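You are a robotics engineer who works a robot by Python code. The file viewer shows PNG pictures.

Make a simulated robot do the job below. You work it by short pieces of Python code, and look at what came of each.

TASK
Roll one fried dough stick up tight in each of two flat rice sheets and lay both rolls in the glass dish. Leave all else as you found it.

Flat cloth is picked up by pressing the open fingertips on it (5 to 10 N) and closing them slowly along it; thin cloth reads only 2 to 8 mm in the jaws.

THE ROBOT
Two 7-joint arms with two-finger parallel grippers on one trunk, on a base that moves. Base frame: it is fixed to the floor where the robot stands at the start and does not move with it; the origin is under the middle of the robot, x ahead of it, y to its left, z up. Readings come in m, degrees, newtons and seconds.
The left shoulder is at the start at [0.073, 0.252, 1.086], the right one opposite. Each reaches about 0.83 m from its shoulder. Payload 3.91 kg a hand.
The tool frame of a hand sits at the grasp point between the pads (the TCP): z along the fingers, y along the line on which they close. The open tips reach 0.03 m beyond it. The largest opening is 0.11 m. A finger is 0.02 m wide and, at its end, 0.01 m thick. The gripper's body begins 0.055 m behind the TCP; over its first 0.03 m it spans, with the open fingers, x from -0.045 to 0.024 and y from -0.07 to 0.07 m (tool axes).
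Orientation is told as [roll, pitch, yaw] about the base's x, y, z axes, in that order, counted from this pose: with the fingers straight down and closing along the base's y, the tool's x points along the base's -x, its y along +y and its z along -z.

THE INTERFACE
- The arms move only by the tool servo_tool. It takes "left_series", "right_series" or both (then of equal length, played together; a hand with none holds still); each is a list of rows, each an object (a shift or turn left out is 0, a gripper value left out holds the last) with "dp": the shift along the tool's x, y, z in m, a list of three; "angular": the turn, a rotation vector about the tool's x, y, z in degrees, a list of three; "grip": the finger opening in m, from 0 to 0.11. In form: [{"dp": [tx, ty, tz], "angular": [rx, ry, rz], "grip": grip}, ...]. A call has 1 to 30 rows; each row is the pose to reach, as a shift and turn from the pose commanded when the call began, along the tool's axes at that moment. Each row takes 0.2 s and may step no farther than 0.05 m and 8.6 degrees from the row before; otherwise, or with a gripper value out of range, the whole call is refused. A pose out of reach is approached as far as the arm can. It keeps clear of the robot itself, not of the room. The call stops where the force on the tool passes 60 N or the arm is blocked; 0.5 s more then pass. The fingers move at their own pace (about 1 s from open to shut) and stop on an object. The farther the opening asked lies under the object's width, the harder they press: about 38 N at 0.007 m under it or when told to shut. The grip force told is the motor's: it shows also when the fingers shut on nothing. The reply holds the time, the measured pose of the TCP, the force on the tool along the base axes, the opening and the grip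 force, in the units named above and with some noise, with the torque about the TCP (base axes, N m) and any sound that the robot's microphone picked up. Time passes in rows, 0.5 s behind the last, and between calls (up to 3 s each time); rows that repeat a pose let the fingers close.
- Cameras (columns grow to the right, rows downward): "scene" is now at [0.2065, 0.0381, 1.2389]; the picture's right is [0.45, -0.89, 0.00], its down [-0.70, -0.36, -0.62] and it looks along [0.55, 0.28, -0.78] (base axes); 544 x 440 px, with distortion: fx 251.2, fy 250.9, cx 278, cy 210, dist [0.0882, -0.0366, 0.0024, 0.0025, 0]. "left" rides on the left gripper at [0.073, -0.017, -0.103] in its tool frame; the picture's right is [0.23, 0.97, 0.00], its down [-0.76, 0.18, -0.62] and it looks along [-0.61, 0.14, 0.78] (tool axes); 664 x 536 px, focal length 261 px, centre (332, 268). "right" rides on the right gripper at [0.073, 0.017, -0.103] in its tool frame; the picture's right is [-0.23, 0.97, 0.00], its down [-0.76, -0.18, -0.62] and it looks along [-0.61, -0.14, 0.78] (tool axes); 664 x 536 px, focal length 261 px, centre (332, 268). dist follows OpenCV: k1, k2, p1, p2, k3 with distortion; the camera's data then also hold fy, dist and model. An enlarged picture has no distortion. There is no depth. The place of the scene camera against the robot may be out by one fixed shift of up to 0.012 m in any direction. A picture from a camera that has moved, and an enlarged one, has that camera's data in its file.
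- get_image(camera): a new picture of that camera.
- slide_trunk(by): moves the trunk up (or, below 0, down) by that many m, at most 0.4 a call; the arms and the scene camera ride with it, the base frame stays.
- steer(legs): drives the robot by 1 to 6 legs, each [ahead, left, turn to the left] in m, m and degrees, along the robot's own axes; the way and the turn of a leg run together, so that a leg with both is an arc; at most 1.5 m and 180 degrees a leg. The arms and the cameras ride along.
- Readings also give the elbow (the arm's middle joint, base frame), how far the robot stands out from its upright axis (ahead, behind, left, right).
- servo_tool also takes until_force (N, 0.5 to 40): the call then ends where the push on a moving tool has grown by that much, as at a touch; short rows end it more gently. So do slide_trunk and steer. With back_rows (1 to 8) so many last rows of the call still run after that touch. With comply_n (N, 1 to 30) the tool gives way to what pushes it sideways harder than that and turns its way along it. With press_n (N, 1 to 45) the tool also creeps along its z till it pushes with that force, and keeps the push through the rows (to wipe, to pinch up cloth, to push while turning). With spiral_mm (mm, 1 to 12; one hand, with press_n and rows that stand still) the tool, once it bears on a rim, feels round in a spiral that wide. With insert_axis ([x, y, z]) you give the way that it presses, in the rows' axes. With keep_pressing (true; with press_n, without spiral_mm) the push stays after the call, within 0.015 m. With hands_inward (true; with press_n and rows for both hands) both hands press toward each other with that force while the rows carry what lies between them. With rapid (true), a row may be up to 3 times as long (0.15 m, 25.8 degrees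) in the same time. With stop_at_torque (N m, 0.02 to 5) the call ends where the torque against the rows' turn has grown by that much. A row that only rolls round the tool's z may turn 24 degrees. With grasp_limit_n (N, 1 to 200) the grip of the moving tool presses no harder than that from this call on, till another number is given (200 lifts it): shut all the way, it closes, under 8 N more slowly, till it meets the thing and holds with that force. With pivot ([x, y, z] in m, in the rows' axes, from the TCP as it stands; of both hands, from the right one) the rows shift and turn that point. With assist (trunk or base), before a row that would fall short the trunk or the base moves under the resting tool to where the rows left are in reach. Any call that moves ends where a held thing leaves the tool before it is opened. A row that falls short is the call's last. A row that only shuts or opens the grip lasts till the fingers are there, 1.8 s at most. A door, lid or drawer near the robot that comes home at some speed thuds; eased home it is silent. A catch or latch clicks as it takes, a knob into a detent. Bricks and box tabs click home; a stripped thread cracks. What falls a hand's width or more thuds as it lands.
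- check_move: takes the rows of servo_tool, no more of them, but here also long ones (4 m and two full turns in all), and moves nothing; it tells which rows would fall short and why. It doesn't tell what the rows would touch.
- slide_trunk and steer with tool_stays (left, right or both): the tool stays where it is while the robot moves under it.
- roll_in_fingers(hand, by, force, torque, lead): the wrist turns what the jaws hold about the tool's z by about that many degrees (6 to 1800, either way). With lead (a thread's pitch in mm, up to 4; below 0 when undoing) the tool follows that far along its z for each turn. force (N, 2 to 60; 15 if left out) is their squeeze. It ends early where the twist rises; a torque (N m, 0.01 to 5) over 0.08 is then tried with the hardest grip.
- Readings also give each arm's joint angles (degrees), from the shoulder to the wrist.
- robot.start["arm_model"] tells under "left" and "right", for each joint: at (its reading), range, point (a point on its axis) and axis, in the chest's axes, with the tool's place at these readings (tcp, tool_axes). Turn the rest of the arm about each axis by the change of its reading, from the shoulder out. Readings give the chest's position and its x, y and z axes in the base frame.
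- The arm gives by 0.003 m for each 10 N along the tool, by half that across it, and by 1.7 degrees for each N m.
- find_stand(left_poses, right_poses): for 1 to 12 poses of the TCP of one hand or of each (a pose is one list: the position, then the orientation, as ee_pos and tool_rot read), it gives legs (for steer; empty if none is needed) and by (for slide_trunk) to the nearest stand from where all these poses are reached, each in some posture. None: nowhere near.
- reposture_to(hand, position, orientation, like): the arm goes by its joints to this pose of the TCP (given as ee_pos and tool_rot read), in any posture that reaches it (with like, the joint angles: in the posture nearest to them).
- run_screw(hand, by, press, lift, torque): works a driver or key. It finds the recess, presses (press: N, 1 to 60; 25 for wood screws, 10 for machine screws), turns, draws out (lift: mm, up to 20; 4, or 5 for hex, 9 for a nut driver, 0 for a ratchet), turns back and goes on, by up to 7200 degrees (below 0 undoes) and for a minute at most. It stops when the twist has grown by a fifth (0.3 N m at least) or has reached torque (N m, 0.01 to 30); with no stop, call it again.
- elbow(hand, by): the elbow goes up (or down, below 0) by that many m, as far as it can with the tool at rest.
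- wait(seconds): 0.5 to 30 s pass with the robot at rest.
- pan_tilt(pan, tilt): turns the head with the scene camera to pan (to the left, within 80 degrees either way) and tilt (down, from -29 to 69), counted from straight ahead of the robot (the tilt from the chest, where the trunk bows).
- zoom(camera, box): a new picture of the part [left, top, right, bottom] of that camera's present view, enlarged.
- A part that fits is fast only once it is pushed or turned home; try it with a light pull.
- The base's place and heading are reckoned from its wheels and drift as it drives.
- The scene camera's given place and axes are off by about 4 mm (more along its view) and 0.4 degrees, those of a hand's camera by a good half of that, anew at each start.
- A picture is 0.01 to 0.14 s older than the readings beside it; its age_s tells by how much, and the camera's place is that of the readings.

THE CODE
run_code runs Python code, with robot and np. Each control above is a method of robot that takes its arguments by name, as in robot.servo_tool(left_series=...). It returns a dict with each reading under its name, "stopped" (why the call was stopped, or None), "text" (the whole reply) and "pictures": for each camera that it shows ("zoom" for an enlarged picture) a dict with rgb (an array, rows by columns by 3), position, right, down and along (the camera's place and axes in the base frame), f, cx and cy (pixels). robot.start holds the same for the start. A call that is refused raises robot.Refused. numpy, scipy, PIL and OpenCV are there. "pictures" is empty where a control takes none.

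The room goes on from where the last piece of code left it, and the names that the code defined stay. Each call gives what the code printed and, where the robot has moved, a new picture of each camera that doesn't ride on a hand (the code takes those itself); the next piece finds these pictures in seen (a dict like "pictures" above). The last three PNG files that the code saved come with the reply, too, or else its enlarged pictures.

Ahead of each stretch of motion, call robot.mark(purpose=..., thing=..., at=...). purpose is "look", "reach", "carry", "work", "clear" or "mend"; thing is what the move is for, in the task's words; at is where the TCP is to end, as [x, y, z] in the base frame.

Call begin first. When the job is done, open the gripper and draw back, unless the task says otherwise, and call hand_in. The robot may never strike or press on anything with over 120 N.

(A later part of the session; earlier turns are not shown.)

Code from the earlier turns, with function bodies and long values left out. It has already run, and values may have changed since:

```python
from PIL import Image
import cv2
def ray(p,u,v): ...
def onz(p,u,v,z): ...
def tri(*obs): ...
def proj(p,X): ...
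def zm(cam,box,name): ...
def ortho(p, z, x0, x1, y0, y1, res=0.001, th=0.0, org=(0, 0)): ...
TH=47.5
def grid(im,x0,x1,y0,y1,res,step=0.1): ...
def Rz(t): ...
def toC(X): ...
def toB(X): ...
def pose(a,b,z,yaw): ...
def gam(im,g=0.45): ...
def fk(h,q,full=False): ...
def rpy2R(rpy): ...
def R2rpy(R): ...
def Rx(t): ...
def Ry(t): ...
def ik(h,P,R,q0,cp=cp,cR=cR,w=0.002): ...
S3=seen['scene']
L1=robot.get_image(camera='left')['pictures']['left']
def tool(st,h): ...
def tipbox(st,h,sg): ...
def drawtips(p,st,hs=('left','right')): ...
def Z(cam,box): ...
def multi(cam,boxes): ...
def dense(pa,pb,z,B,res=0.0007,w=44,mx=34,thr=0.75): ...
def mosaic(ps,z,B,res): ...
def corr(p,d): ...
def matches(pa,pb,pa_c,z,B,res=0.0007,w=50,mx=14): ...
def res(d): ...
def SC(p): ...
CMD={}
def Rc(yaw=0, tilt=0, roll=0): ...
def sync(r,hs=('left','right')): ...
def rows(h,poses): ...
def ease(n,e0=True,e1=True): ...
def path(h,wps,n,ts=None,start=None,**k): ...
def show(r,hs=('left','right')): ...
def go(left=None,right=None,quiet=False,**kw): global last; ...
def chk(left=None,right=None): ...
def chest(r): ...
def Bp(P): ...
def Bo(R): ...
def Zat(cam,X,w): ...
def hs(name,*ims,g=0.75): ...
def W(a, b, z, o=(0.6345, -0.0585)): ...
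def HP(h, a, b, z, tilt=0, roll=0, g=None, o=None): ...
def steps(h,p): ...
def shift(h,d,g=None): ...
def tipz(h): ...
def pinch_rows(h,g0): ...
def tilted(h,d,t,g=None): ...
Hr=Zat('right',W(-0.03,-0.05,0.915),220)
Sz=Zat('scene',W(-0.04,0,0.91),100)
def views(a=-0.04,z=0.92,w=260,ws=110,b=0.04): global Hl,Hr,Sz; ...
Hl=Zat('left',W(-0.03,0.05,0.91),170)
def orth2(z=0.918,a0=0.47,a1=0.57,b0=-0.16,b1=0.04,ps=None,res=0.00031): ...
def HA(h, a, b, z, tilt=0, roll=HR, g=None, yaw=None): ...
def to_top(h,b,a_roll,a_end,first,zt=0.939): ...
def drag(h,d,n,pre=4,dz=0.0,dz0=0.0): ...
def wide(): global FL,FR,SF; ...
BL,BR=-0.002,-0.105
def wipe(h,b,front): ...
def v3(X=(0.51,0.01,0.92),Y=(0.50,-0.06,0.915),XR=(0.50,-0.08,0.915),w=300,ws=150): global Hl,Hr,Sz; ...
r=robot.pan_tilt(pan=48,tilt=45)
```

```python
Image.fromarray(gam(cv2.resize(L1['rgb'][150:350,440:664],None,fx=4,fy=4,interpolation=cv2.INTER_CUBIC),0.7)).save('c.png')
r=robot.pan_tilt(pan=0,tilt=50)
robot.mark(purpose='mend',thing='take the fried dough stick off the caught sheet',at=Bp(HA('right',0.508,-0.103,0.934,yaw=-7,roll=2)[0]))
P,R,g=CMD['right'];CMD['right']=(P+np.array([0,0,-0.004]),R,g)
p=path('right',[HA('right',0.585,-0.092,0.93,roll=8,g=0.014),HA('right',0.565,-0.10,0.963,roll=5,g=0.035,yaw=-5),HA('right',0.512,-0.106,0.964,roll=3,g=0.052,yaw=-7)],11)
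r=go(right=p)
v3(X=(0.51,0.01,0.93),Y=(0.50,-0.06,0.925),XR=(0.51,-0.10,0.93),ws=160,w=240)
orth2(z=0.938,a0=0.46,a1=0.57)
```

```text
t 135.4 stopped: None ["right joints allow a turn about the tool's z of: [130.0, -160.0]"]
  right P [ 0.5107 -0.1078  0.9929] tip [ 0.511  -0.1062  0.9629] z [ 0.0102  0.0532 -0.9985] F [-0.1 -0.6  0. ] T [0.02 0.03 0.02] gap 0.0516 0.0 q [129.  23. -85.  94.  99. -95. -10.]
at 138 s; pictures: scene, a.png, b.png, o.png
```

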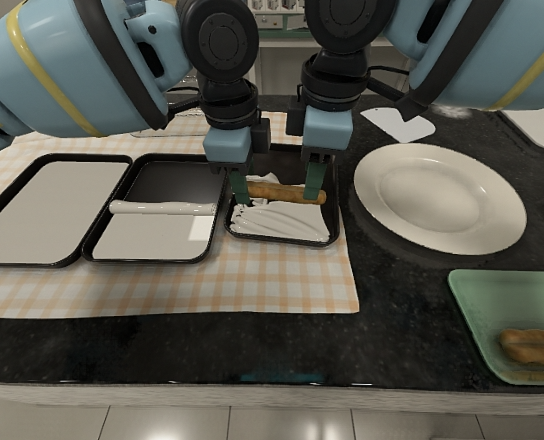

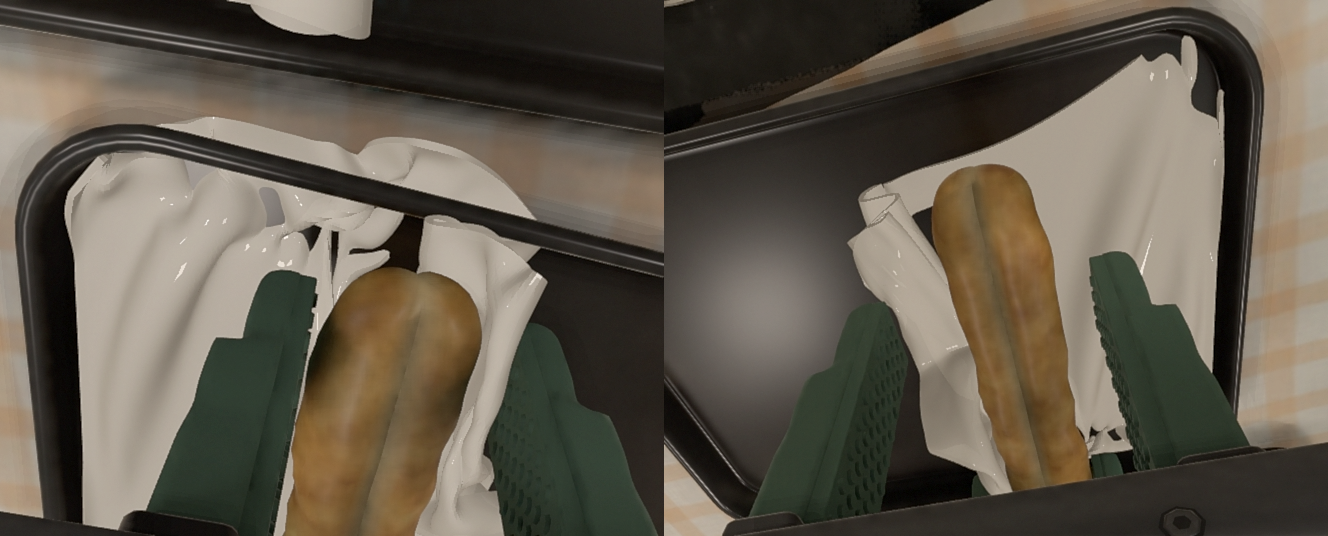

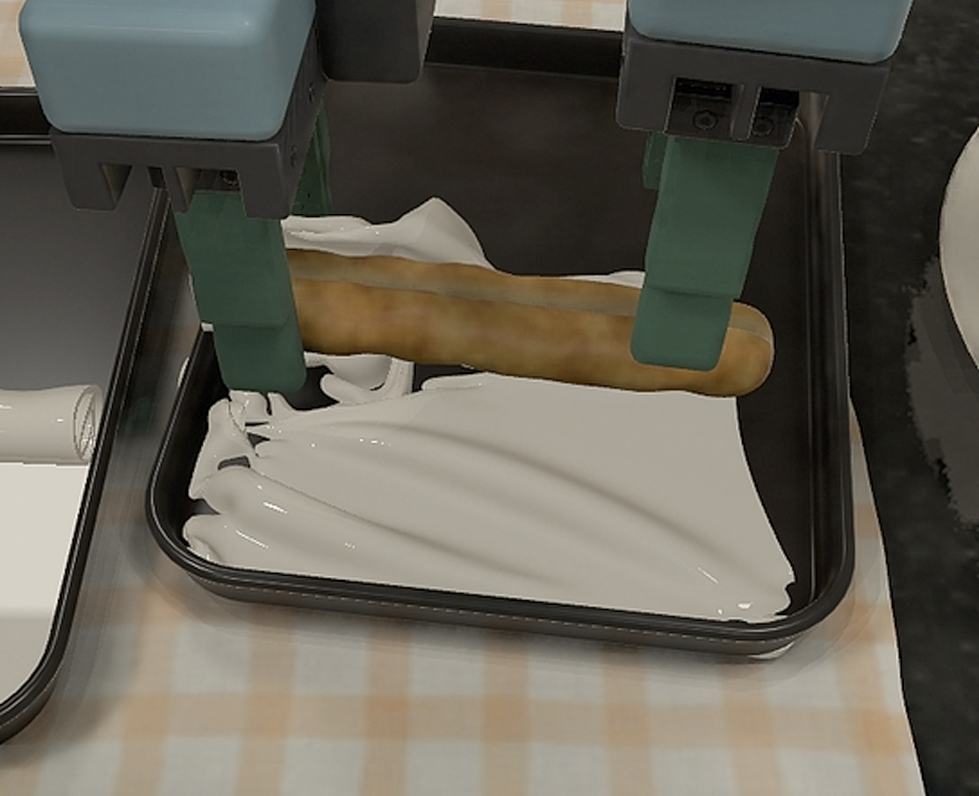

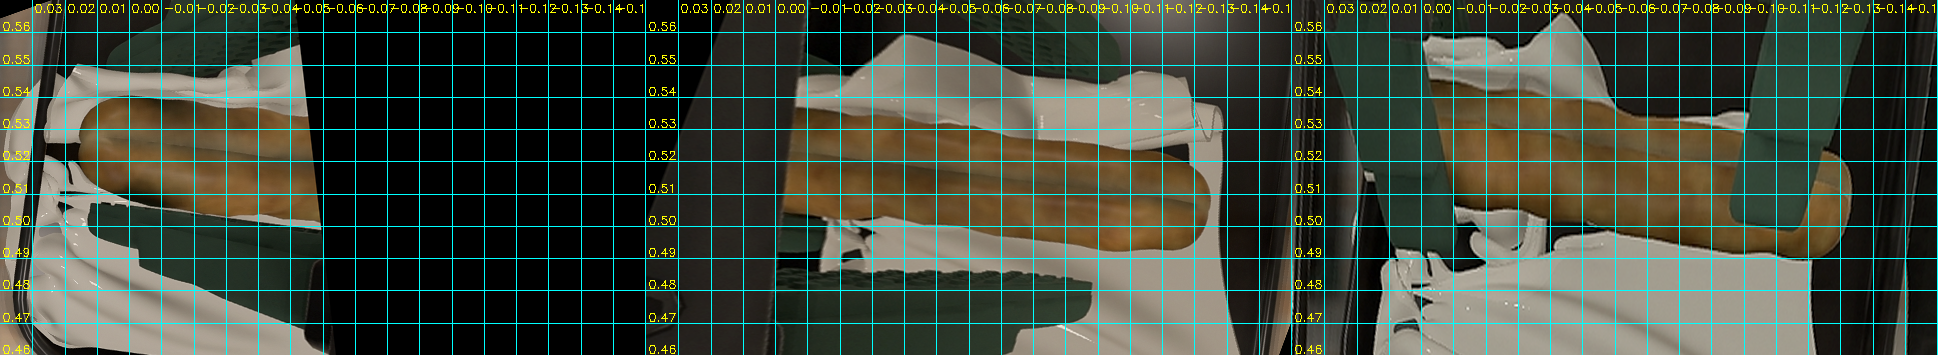

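```python
r=go(right=path('right',[HA('right',0.509,-0.100,0.95,roll=4,g=0.044,yaw=-7),HA('right',0.5085,-0.099,0.931,roll=4,g=0.044,yaw=-7)],5)+[HA('right',0.5085,-0.099,0.931,roll=4,g=0.0,yaw=-7)],grasp_limit_n=4.5)
r=go(left=[shift('left',[0,0,0],0.056),shift('left',[0,0,0],0.056)],quiet=True)
pl=path('left',[shift('left',[0.002,0.002,0.035])],10,e1=True)
pr=[shift('right',[0,0,0])]*3+path('right',[shift('right',[-0.01,-0.03,0.03]),HA('right',0.46,-0.20,1.0,roll=4,yaw=-3)],7)
r=go(left=pl,right=pr)
v3(X=(0.52,0.0,0.91),Y=(0.52,-0.06,0.91),XR=(0.46,-0.17,1.0),ws=160,w=300)
```

```text
t 144.8 stopped: None ["right joints allow a turn about the tool's z of: [180.0, -160.0]"]
  right P [ 0.508  -0.1021  0.9599] tip [ 0.5083 -0.1     0.93  ] z [ 0.0092  0.0709 -0.9974] F [ 0.2 -0.2  0.5] T [ 0.    0.03 -0.07] gap 0.0301 3.0 q [126.  23. -86.  96.  96. -92.  -9.]
t 148.4 stopped: None ["left joints allow a turn about the tool's z of: [140.0, -200.0]", "right joints allow a turn about the tool's z of: [190.0, -160.0]"]
  left P [0.525  0.0004 0.9972] tip [ 0.5249 -0.0006  0.9672] z [-0.004  -0.0329 -0.9995] F [-0.3  0.6  0.3] T [-0.03 -0.04  0.02] gap 0.0561 0.0 q [ 125.   18.  -80.   87.   95. -100.  -26.]
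  right P [ 0.4578 -0.202   1.0296] tip [ 0.458  -0.1999  0.9997] z [ 0.0073  0.0677 -0.9977] F [-0.6 -0.5 -0.4] T [-0.02  0.01  0.01] gap 0.0301 3.4 q [130.  40. -79. 111. 104. -99. -14.]
at 148 s; pictures: scene, a.png, b.png
```

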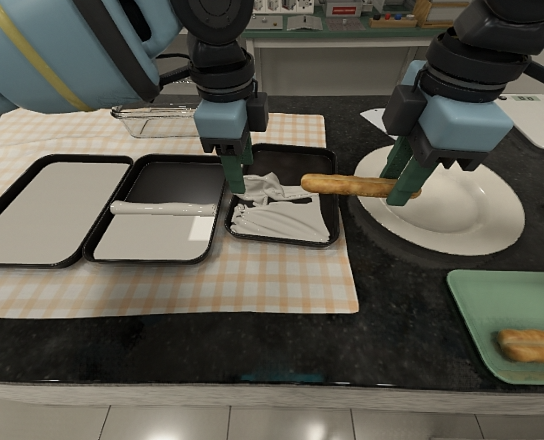

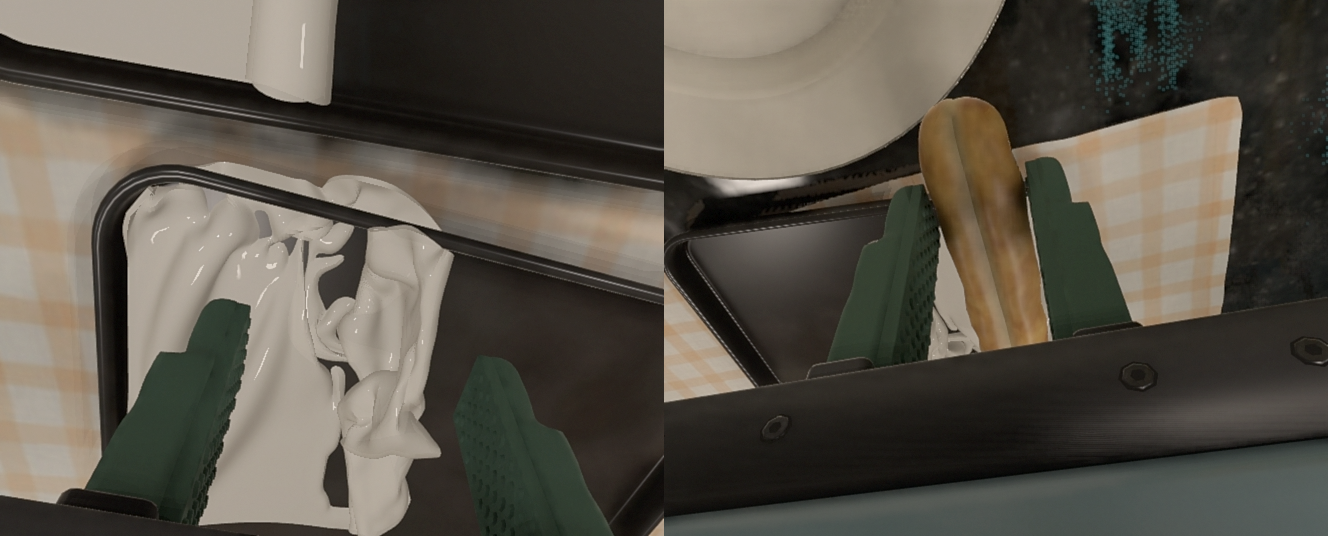

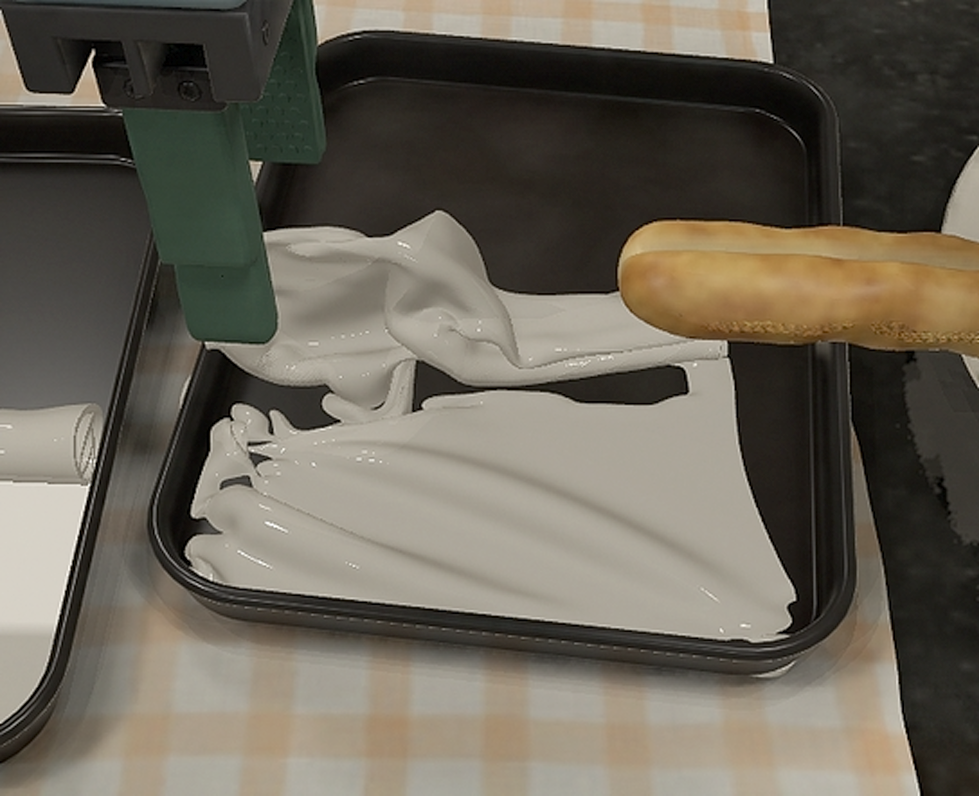

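```python
x,e=tri((Hl,440,455),(Sz,440/1.8,211/1.8));print(toC(x),e)
Hl2=Zat('left',[0.535,-0.05,0.915],200);Sz2=Zat('scene',[0.535,-0.05,0.915],100)
orth2(z=0.915,a0=0.48,a1=0.60,ps=(Hl2,Sz2),res=0.00021)
hs('a.png',Hl2,Sz2,g=1)
```

```text
[ 0.5612 -0.046   0.9448] [0.0006, 0.0006]
at 148 s; pictures: o.png, a.png
```

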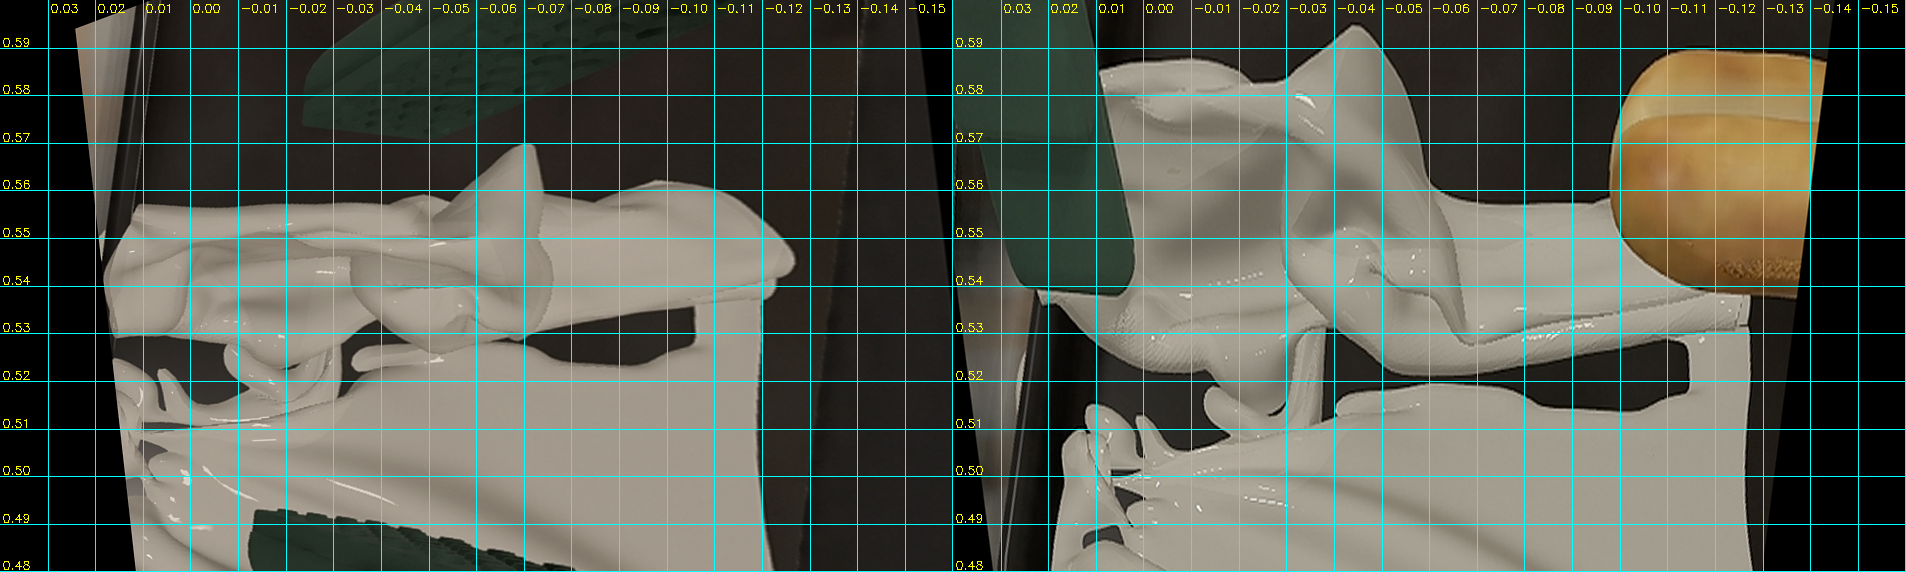

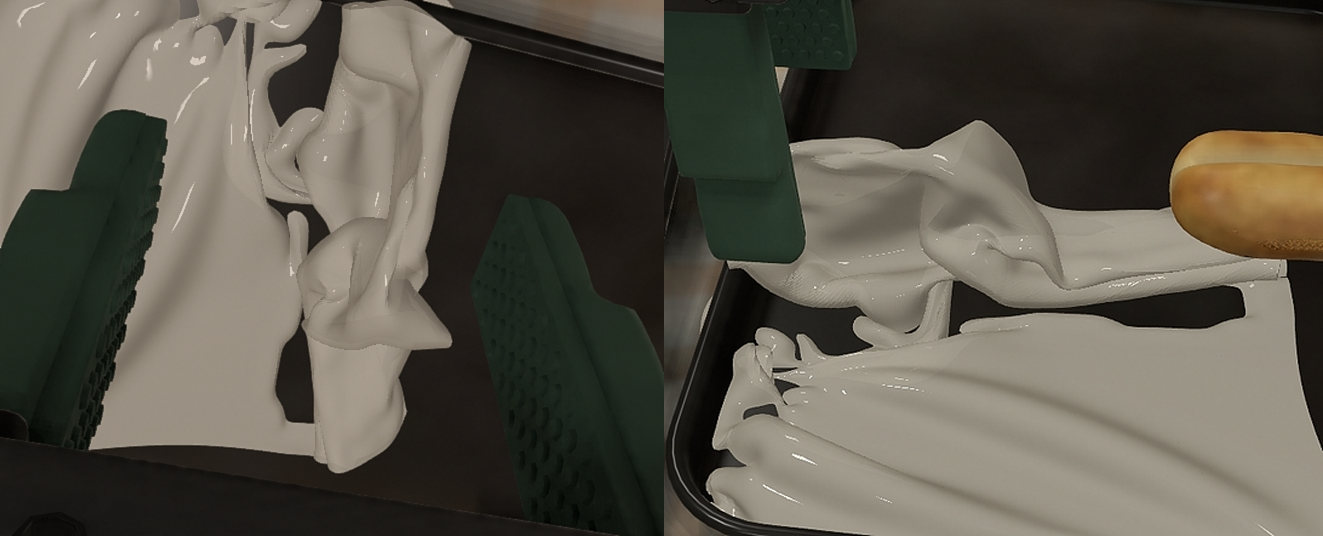

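```python
robot.mark(purpose='mend',thing='spread the caught rice sheet out again',at=Bp(HA('left',0.635,-0.06,0.915,yaw=-7)[0]))
pl=path('left',[HA('left',0.545,-0.03,0.968,yaw=-7,g=0.042),HA('left',0.553,-0.048,0.955,yaw=-7,g=0.036),HA('left',0.553,-0.048,0.933,yaw=-7,g=0.036)],9)
pr=path('right',[HA('right',0.44,-0.26,1.005,roll=4,yaw=-1)],6);pr+=[pr[-1]]*3
r=go(left=pl,right=pr)
r=go(left=[shift('left',[0,0,0],0.0)],grasp_limit_n=10)
r=go(left=path('left',[HA('left',0.585,-0.053,0.937,yaw=-7),HA('left',0.63,-0.06,0.919,yaw=-7)],10),until_force=3)
v3(X=(0.57,-0.03,0.91),Y=(0.55,-0.06,0.91),XR=(0.46,-0.17,1.0),ws=160,w=400)
```

```text
t 150.8 stopped: None ["left joints allow a turn about the tool's z of: [140.0, -200.0]", "right joints allow a turn about the tool's z of: [200.0, -150.0]"]
  left P [ 0.5547 -0.0469  0.9637] tip [ 0.5547 -0.0478  0.9337] z [-0.0003 -0.0316 -0.9995] F [-1.   1.2 -0.2] T [0.01 0.01 0.  ] gap 0.038 0.1 q [124.   8. -83.  75.  92. -96. -30.]
  right P [ 0.4412 -0.2624  1.0335] tip [ 0.4411 -0.2603  1.0036] z [-0.0022  0.0698 -0.9976] F [ 0.4 -0.1 -0.1] T [-0.01  0.    0.  ] gap 0.0301 3.7 q [ 132.   51.  -78.  116.  107. -101.  -21.]
t 153.4 stopped: None ["left joints allow a turn about the tool's z of: [140.0, -200.0]"]
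  left P [ 0.5547 -0.047   0.9639] tip [ 0.5547 -0.048   0.9339] z [-0.0003 -0.0316 -0.9995] F [ 0.5 -0.2 -0.5] T [ 0.    0.   -0.04] gap 0.0036 23.3 q [124.   8. -83.  75.  92. -96. -30.]
t 157.7 stopped: None ["left joints allow a turn about the tool's z of: [120.0, -220.0]"]
  left P [ 0.6307 -0.0582  0.9486] tip [ 0.6306 -0.0592  0.9186] z [-0.004  -0.0329 -0.9995] F [-0.5  0.9 -0.1] T [-0.04  0.04  0.03] gap 0.0041 11.6 q [124.  -4. -84.  43.  89. -95. -49.]
at 158 s; pictures: scene, a.png, b.png
```

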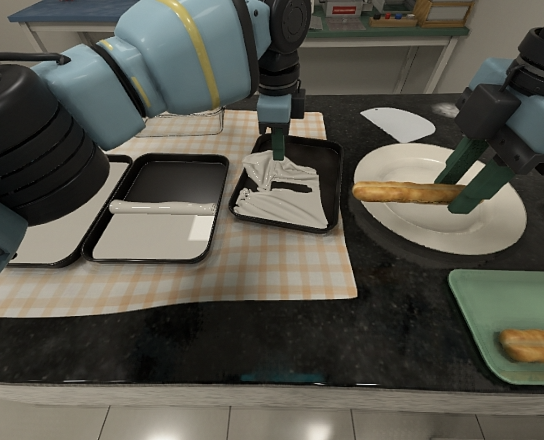

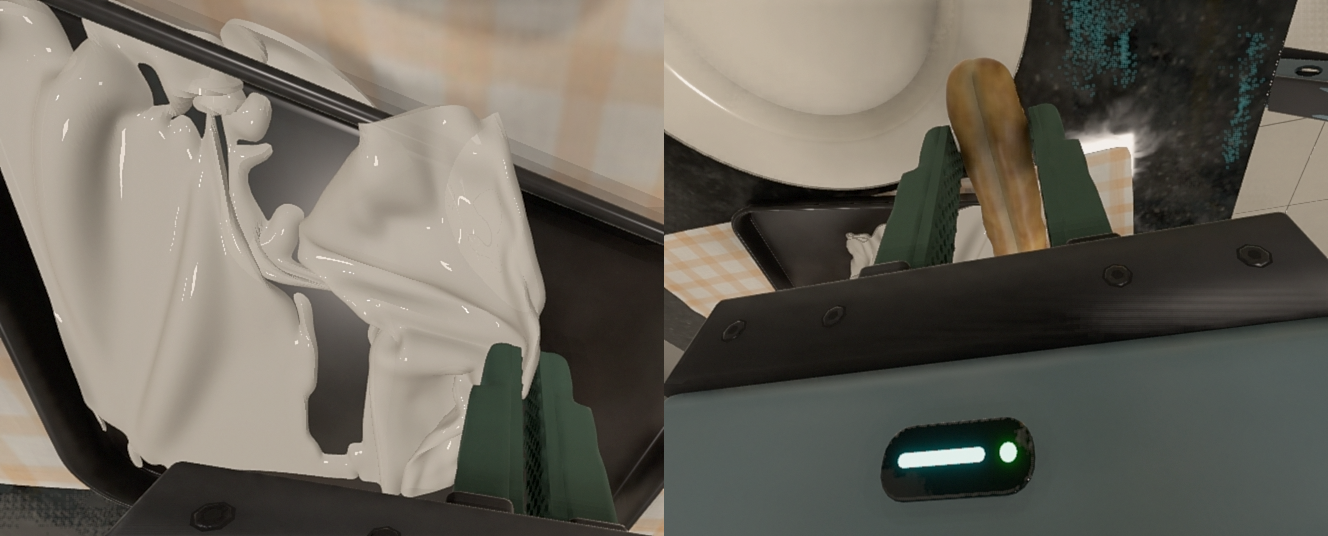

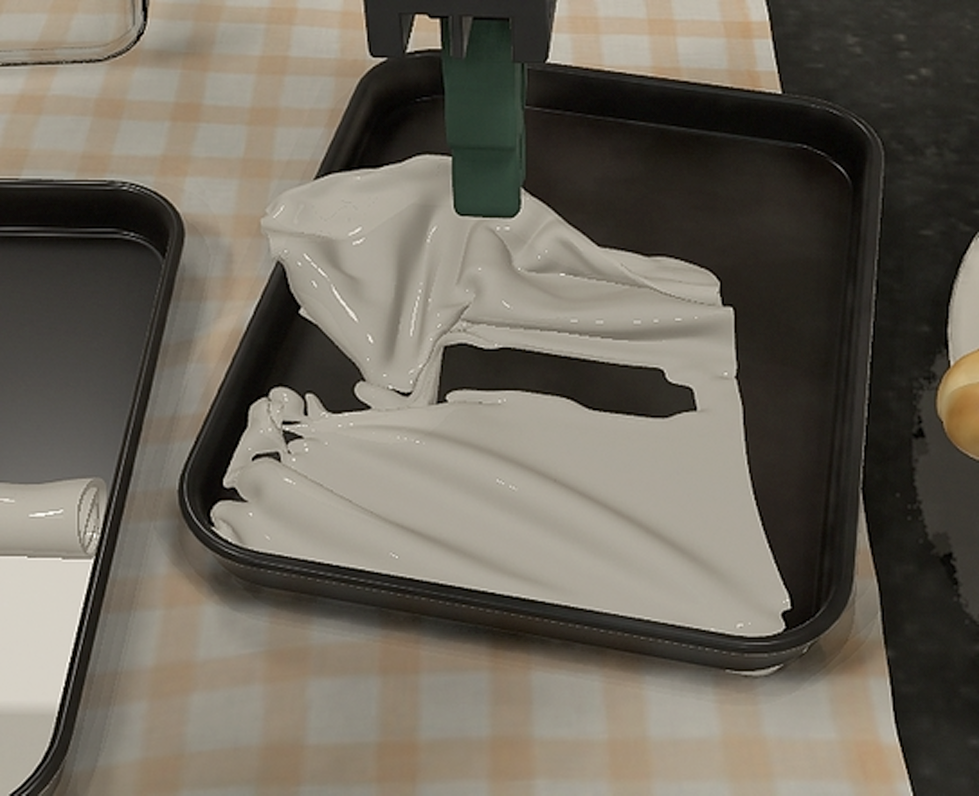

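```python
p=[shift('left',[0,0,0],0.02),shift('left',[0,0,0.002],0.024)]
p+=path('left',[HA('left',0.62,-0.058,0.955,yaw=-8,g=0.026),HA('left',0.55,-0.058,0.975,yaw=-10,g=0.026),HA('left',0.475,-0.056,0.965,yaw=-12,g=0.026)],12,start=p[-1])
robot.mark(purpose='mend',thing='put the tray back in its place',at=Bp(HA('left',0.46,-0.056,0.912)[0]))
r=go(left=p)
SF=SC(Z('scene',[175,115,385,320]));FL=robot.get_image(camera='left')['pictures']['left'];FR=robot.get_image(camera='right')['pictures']['right']
B=(0.32,0.74,-0.21,0.08)
Image.fromarray(np.hstack([grid(gam(ortho(p,0.917,*B,0.0006,TH),0.6),*B,0.0006,0.02) for p in (SC(S3),SF,FL,FR)])).save('o.png')
hs('a.png',FL,SF)
```

```text
t 161.3 stopped: None ["left joints allow a turn about the tool's z of: [150.0, -190.0]"]
  left P [ 0.4759 -0.054   0.9956] tip [ 0.4758 -0.055   0.9656] z [-0.0017 -0.0335 -0.9994] F [-0.3  0.3  0.6] T [ 0.02 -0.04  0.01] gap 0.0262 0.1 q [125.  12. -80.  92.  96. -99. -20.]
at 161 s; pictures: scene, o.png, a.png
```

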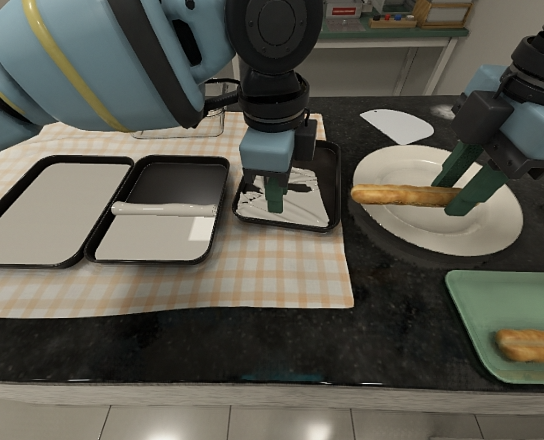

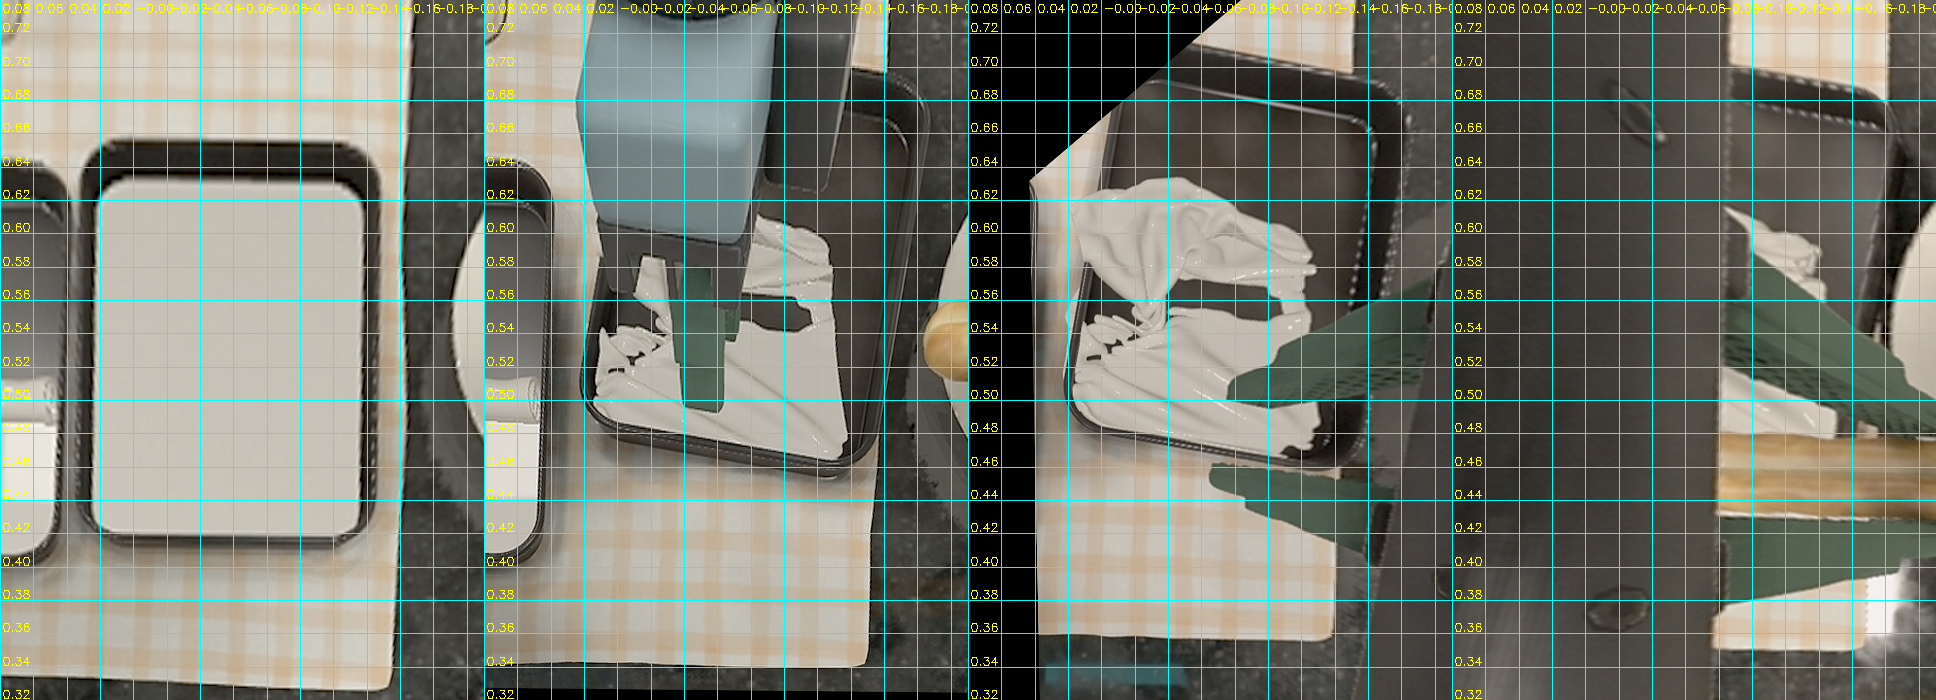

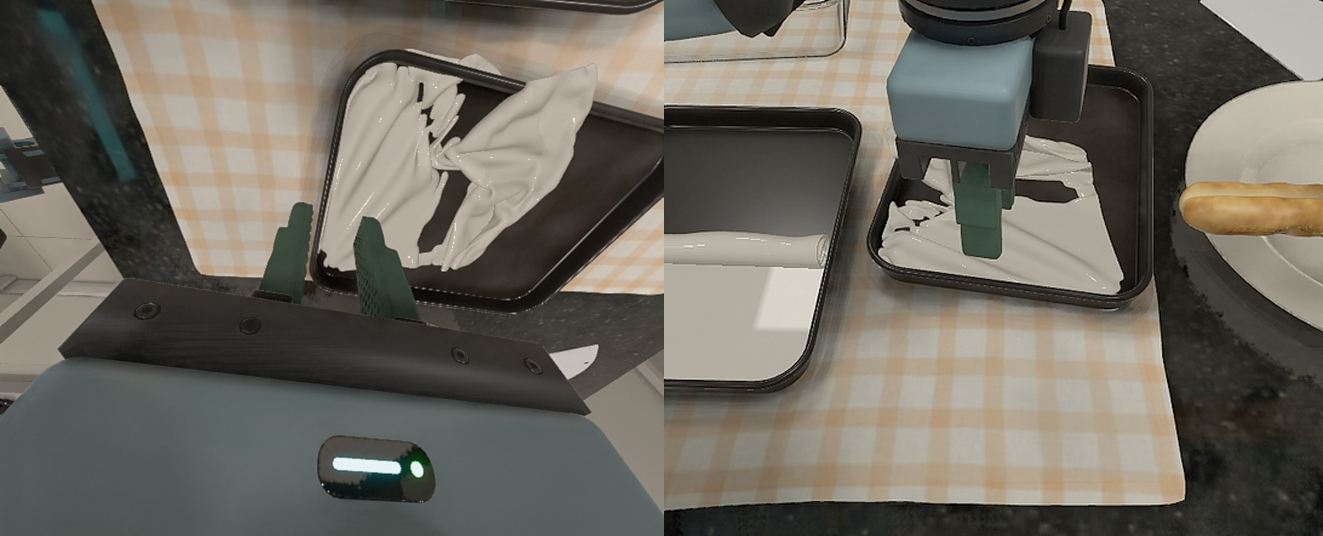

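```python
r=go(left=path('left',[HA('left',0.473,-0.065,0.94,yaw=-9.5,roll=0),HA('left',0.4725,-0.066,0.912,yaw=-9.5,roll=0)],7))
r=go(left=[shift('left',[0,0,0],g) for g in (0.018,0.011,0.007,0.0)],grasp_limit_n=12)
hs('c.png',Zat('left',[0.47,-0.05,0.915],200),Zat('scene',[0.47,-0.06,0.915],120))
if r['left_finger_gap']>0.001:
    r=go(left=path('left',[HA('left',0.424,-0.057,0.9125,yaw=-0.7,roll=0)],12),until_force=8)
wide()
```

```text
t 163.0 stopped: None ["left joints allow a turn about the tool's z of: [150.0, -190.0]"]
  left P [ 0.4736 -0.0652  0.9444] tip [ 0.4735 -0.0653  0.9144] z [-0.0006 -0.0034 -1.    ] F [-0.1  0.7 -1.1] T [-0.02 -0.06  0.  ] gap 0.0262 0.0 q [122.  10. -84.  93.  92. -96. -16.]
t 165.2 stopped: None ["left joints allow a turn about the tool's z of: [150.0, -190.0]"]
  left P [ 0.4736 -0.0653  0.9443] tip [ 0.4738 -0.0655  0.9143] z [ 0.0077 -0.0066 -0.9999] F [0.  0.  0.9] T [-0.03 -0.04 -0.01] gap 0.0043 12.0 q [122.  10. -84.  93.  91. -96. -16.]
t 168.1 stopped: None ["left joints allow a turn about the tool's z of: [170.0, -170.0]"]
  left P [ 0.4252 -0.0566  0.9431] tip [ 0.4253 -0.0566  0.9131] z [ 0.0017 -0.     -1.    ] F [-0.1 -0.1  0.7] T [-0.09 -0.1  -0.13] gap 0.0044 13.0 q [121.  12. -84. 104.  92. -96.   1.]
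at 168 s; pictures: scene, c.png, o.png, a.png
```

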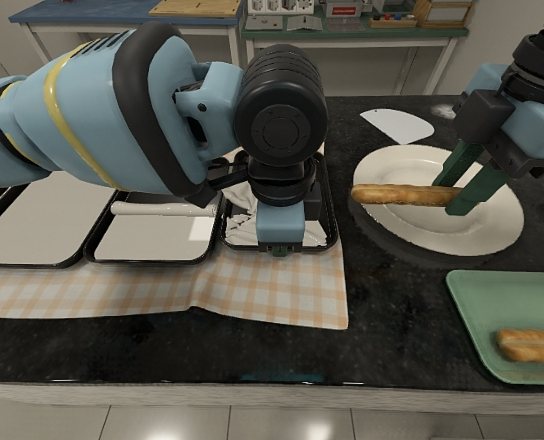

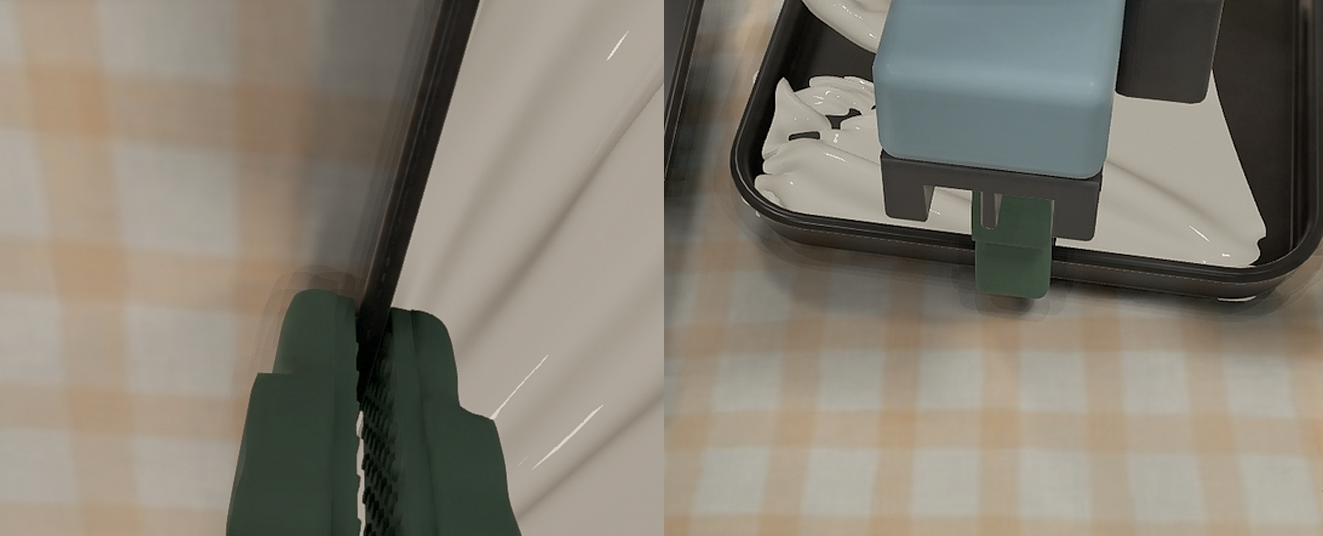

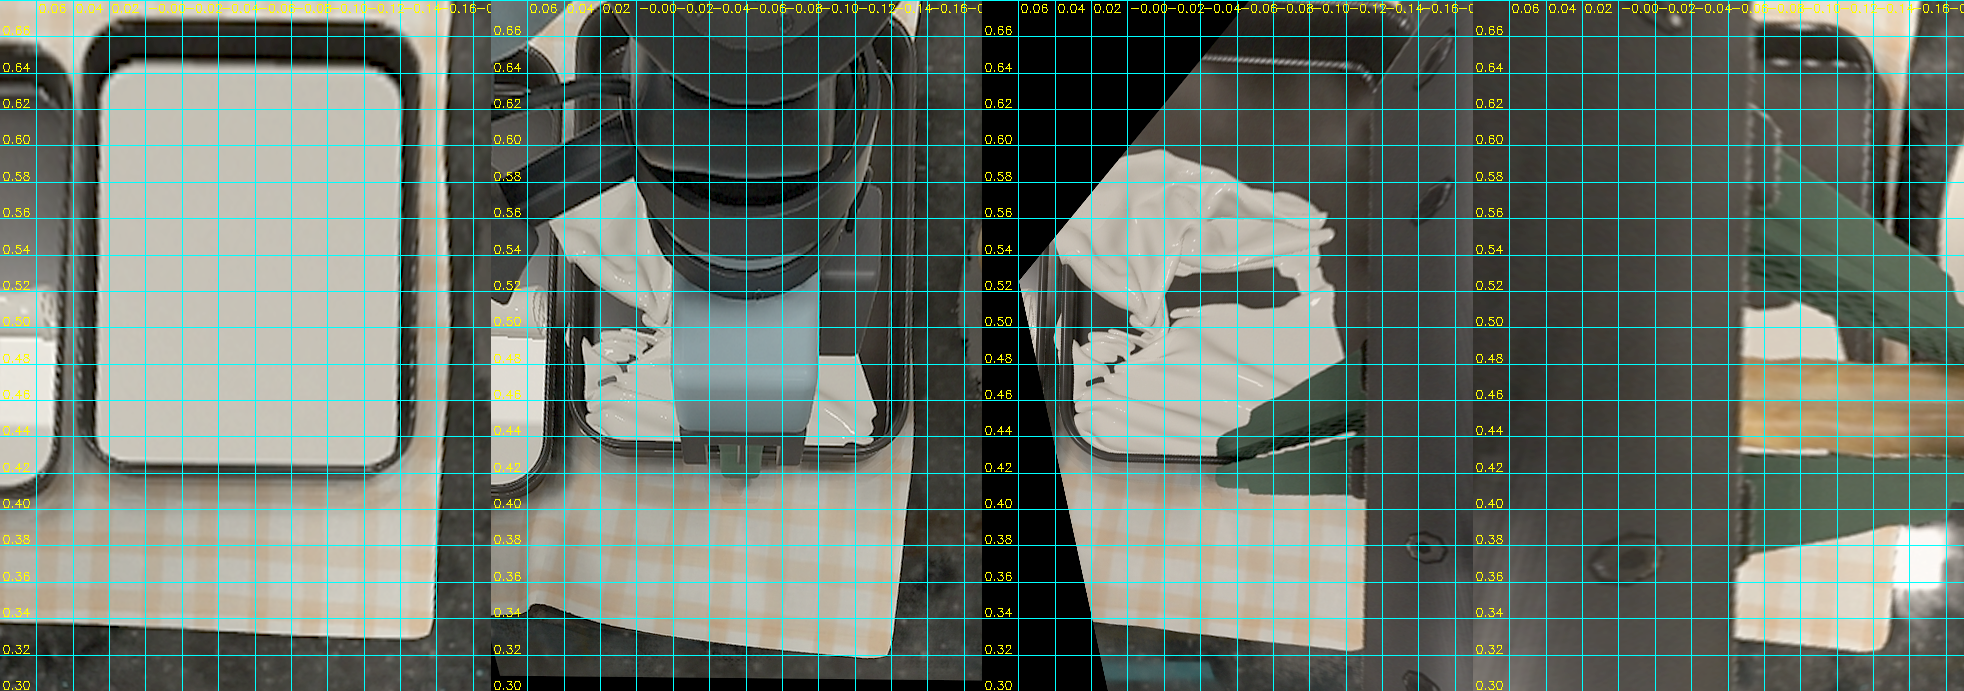

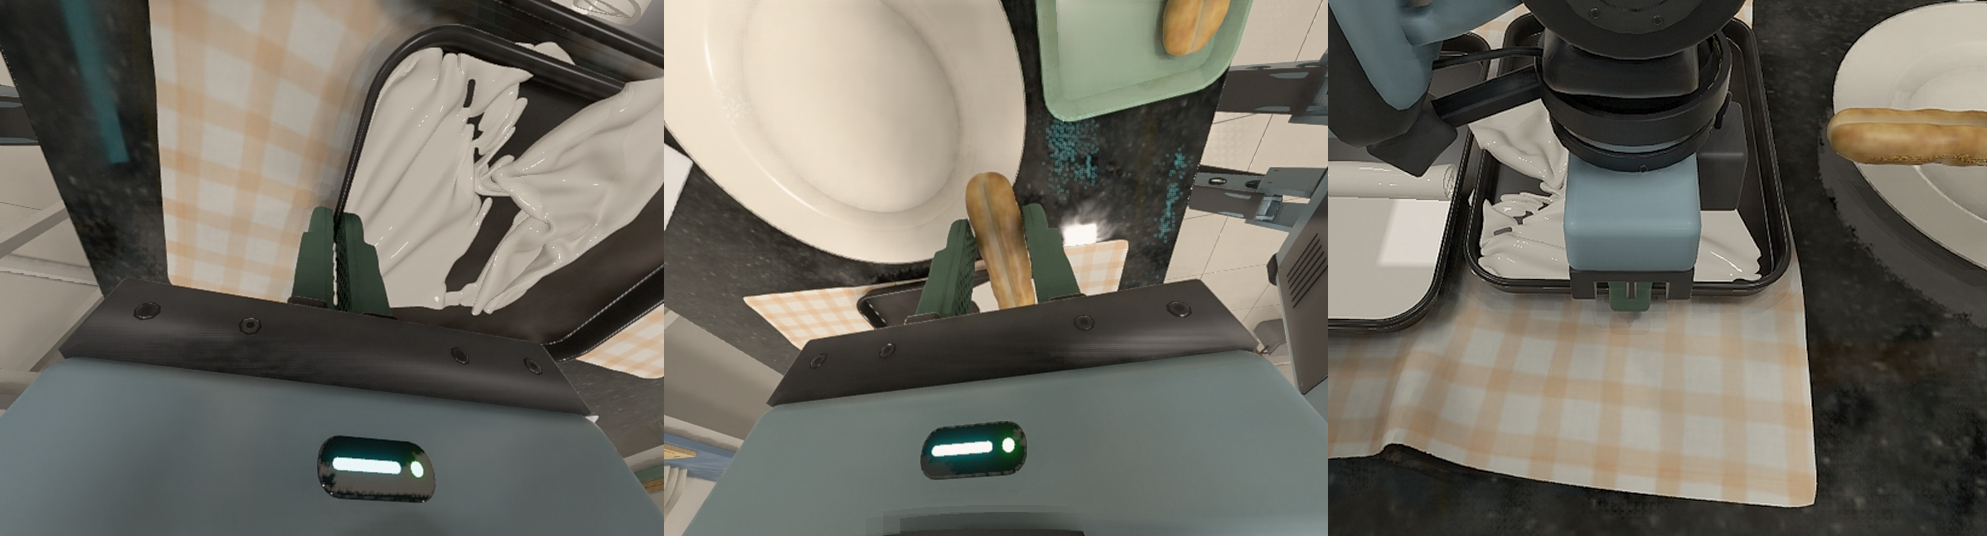

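```python
r=go(left=path('left',[HA('left',0.4285,-0.063,0.912,yaw=-0.7,roll=0)],4),quiet=True)
robot.mark(purpose='clear',thing='tray',at=Bp(HA('left',0.46,0.10,1.0)[0]))
YAW=-1.0
p=[shift('left',[0,0,0],0.022),shift('left',[0,0,0.001],0.024)]
p+=path('left',[HA('left',0.43,-0.06,0.95,roll=0,g=0.024),HA('left',0.46,0.02,0.995,g=0.024),HA('left',0.50,0.10,1.0,g=0.024)],12,start=p[-1])
pr=path('right',[HA('right',0.47,-0.22,1.0,roll=4,yaw=-1)],len(p))
r=go(left=p,right=pr)
S8=SC(Z('scene',[100,100,400,343]));Image.fromarray(S8['rgb']).save('a.png')
robot.mark(purpose='carry',thing='fried dough stick to the next flat rice sheet',at=Bp([0.47,0.145,1.03]))
r=robot.steer(legs=[[-0.002,0.363,0]])
print(r['robot x, y, heading'],toC(list(r['robot x, y, heading'][:2])+[0]),r['stopped']);sync(r);show(r)
```

```text
t 173.1 stopped: None ["left joints allow a turn about the tool's z of: [150.0, -200.0]", "right joints allow a turn about the tool's z of: [200.0, -150.0]"]
  left P [0.5022 0.1033 1.0298] tip [0.5023 0.1021 0.9998] z [ 0.001  -0.0402 -0.9992] F [-0.3  0.2 -0.7] T [ 0.03 -0.02  0.  ] gap 0.0267 0.0 q [ 130.   35.  -79.  100.  101. -102.  -24.]
  right P [ 0.4683 -0.2222  1.0284] tip [ 0.4684 -0.2201  0.9985] z [ 0.0031  0.0697 -0.9976] F [-0.1  0.1 -0.7] T [-0.   -0.01  0.02] gap 0.0301 3.1 q [131.  43. -80. 109. 104. -99. -20.]
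[-0.231, 0.2122, 47.3] [0.0004 0.3137 0.    ] None
t 177.6 stopped: None []
  left P [0.4988 0.4555 1.0311] tip [0.4989 0.4543 1.0011] z [ 0.0026 -0.0385 -0.9993] F [ 0.3 -0.4  0.6] T [-0.01  0.01  0.01] gap 0.0245 0.1 q [ 129.   35.  -79.  100.  101. -102.  -23.]
  right P [0.4658 0.131  1.0277] tip [0.4659 0.133  0.9978] z [ 0.0052  0.0679 -0.9977] F [-0.5 -0.3 -0.3] T [-0.03  0.02  0.02] gap 0.0301 2.9 q [131.  43. -80. 109. 104. -99. -20.]
at 178 s; pictures: scene, a.png
```

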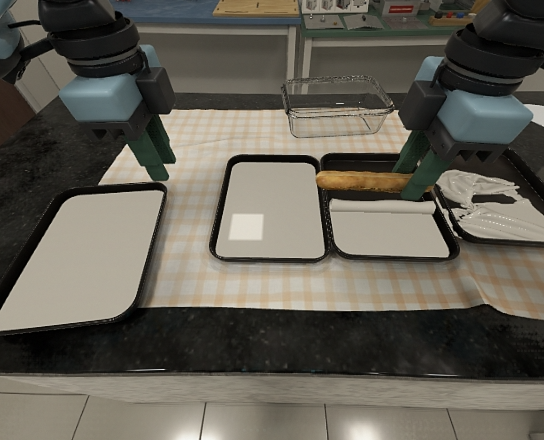

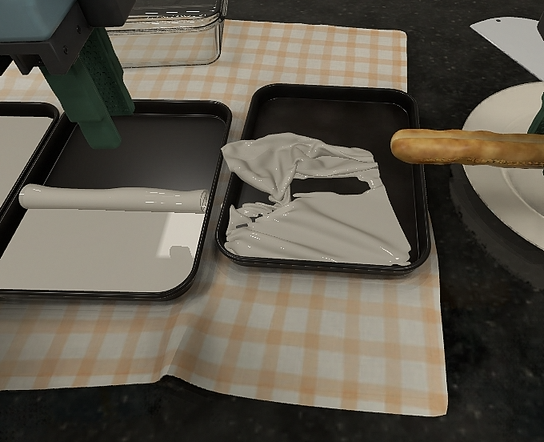

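```python
S9=SC(seen['scene']);FL=robot.get_image(camera='left')['pictures']['left'];FR=robot.get_image(camera='right')['pictures']['right']
Ta=SC(Z('scene',[195,140,355,270]));Tb=SC(Z('scene',[0,170,215,344]));Tc=SC(Z('scene',[270,55,405,164]))
Tl=Zat('left',[0.53,0.36,0.907],420)
hs('a.png',Tb,Tc,FL)
B=(0.38,0.68,0.20,0.44)
Image.fromarray(np.hstack([grid(gam(ortho(p,0.906,*B,0.0004,TH),0.6),*B,0.0004,0.02) for p in (Ta,Tl,FR)])).save('o.png')
B=(0.28,0.62,0.44,0.74)
Image.fromarray(np.hstack([grid(gam(ortho(p,0.906,*B,0.0005,TH),0.6),*B,0.0005,0.02) for p in (Tb,FL,L1)])).save('o2.png')
for p in (Ta,Tl,FR,L1): print(toC(p['position']))
```

```text
[0.2274 0.302  1.2362]
[0.4848 0.5325 1.1297]
[0.4464 0.0509 1.1254]
[0.3257 0.1103 1.198 ]
at 178 s; pictures: a.png, o.png, o2.png
```

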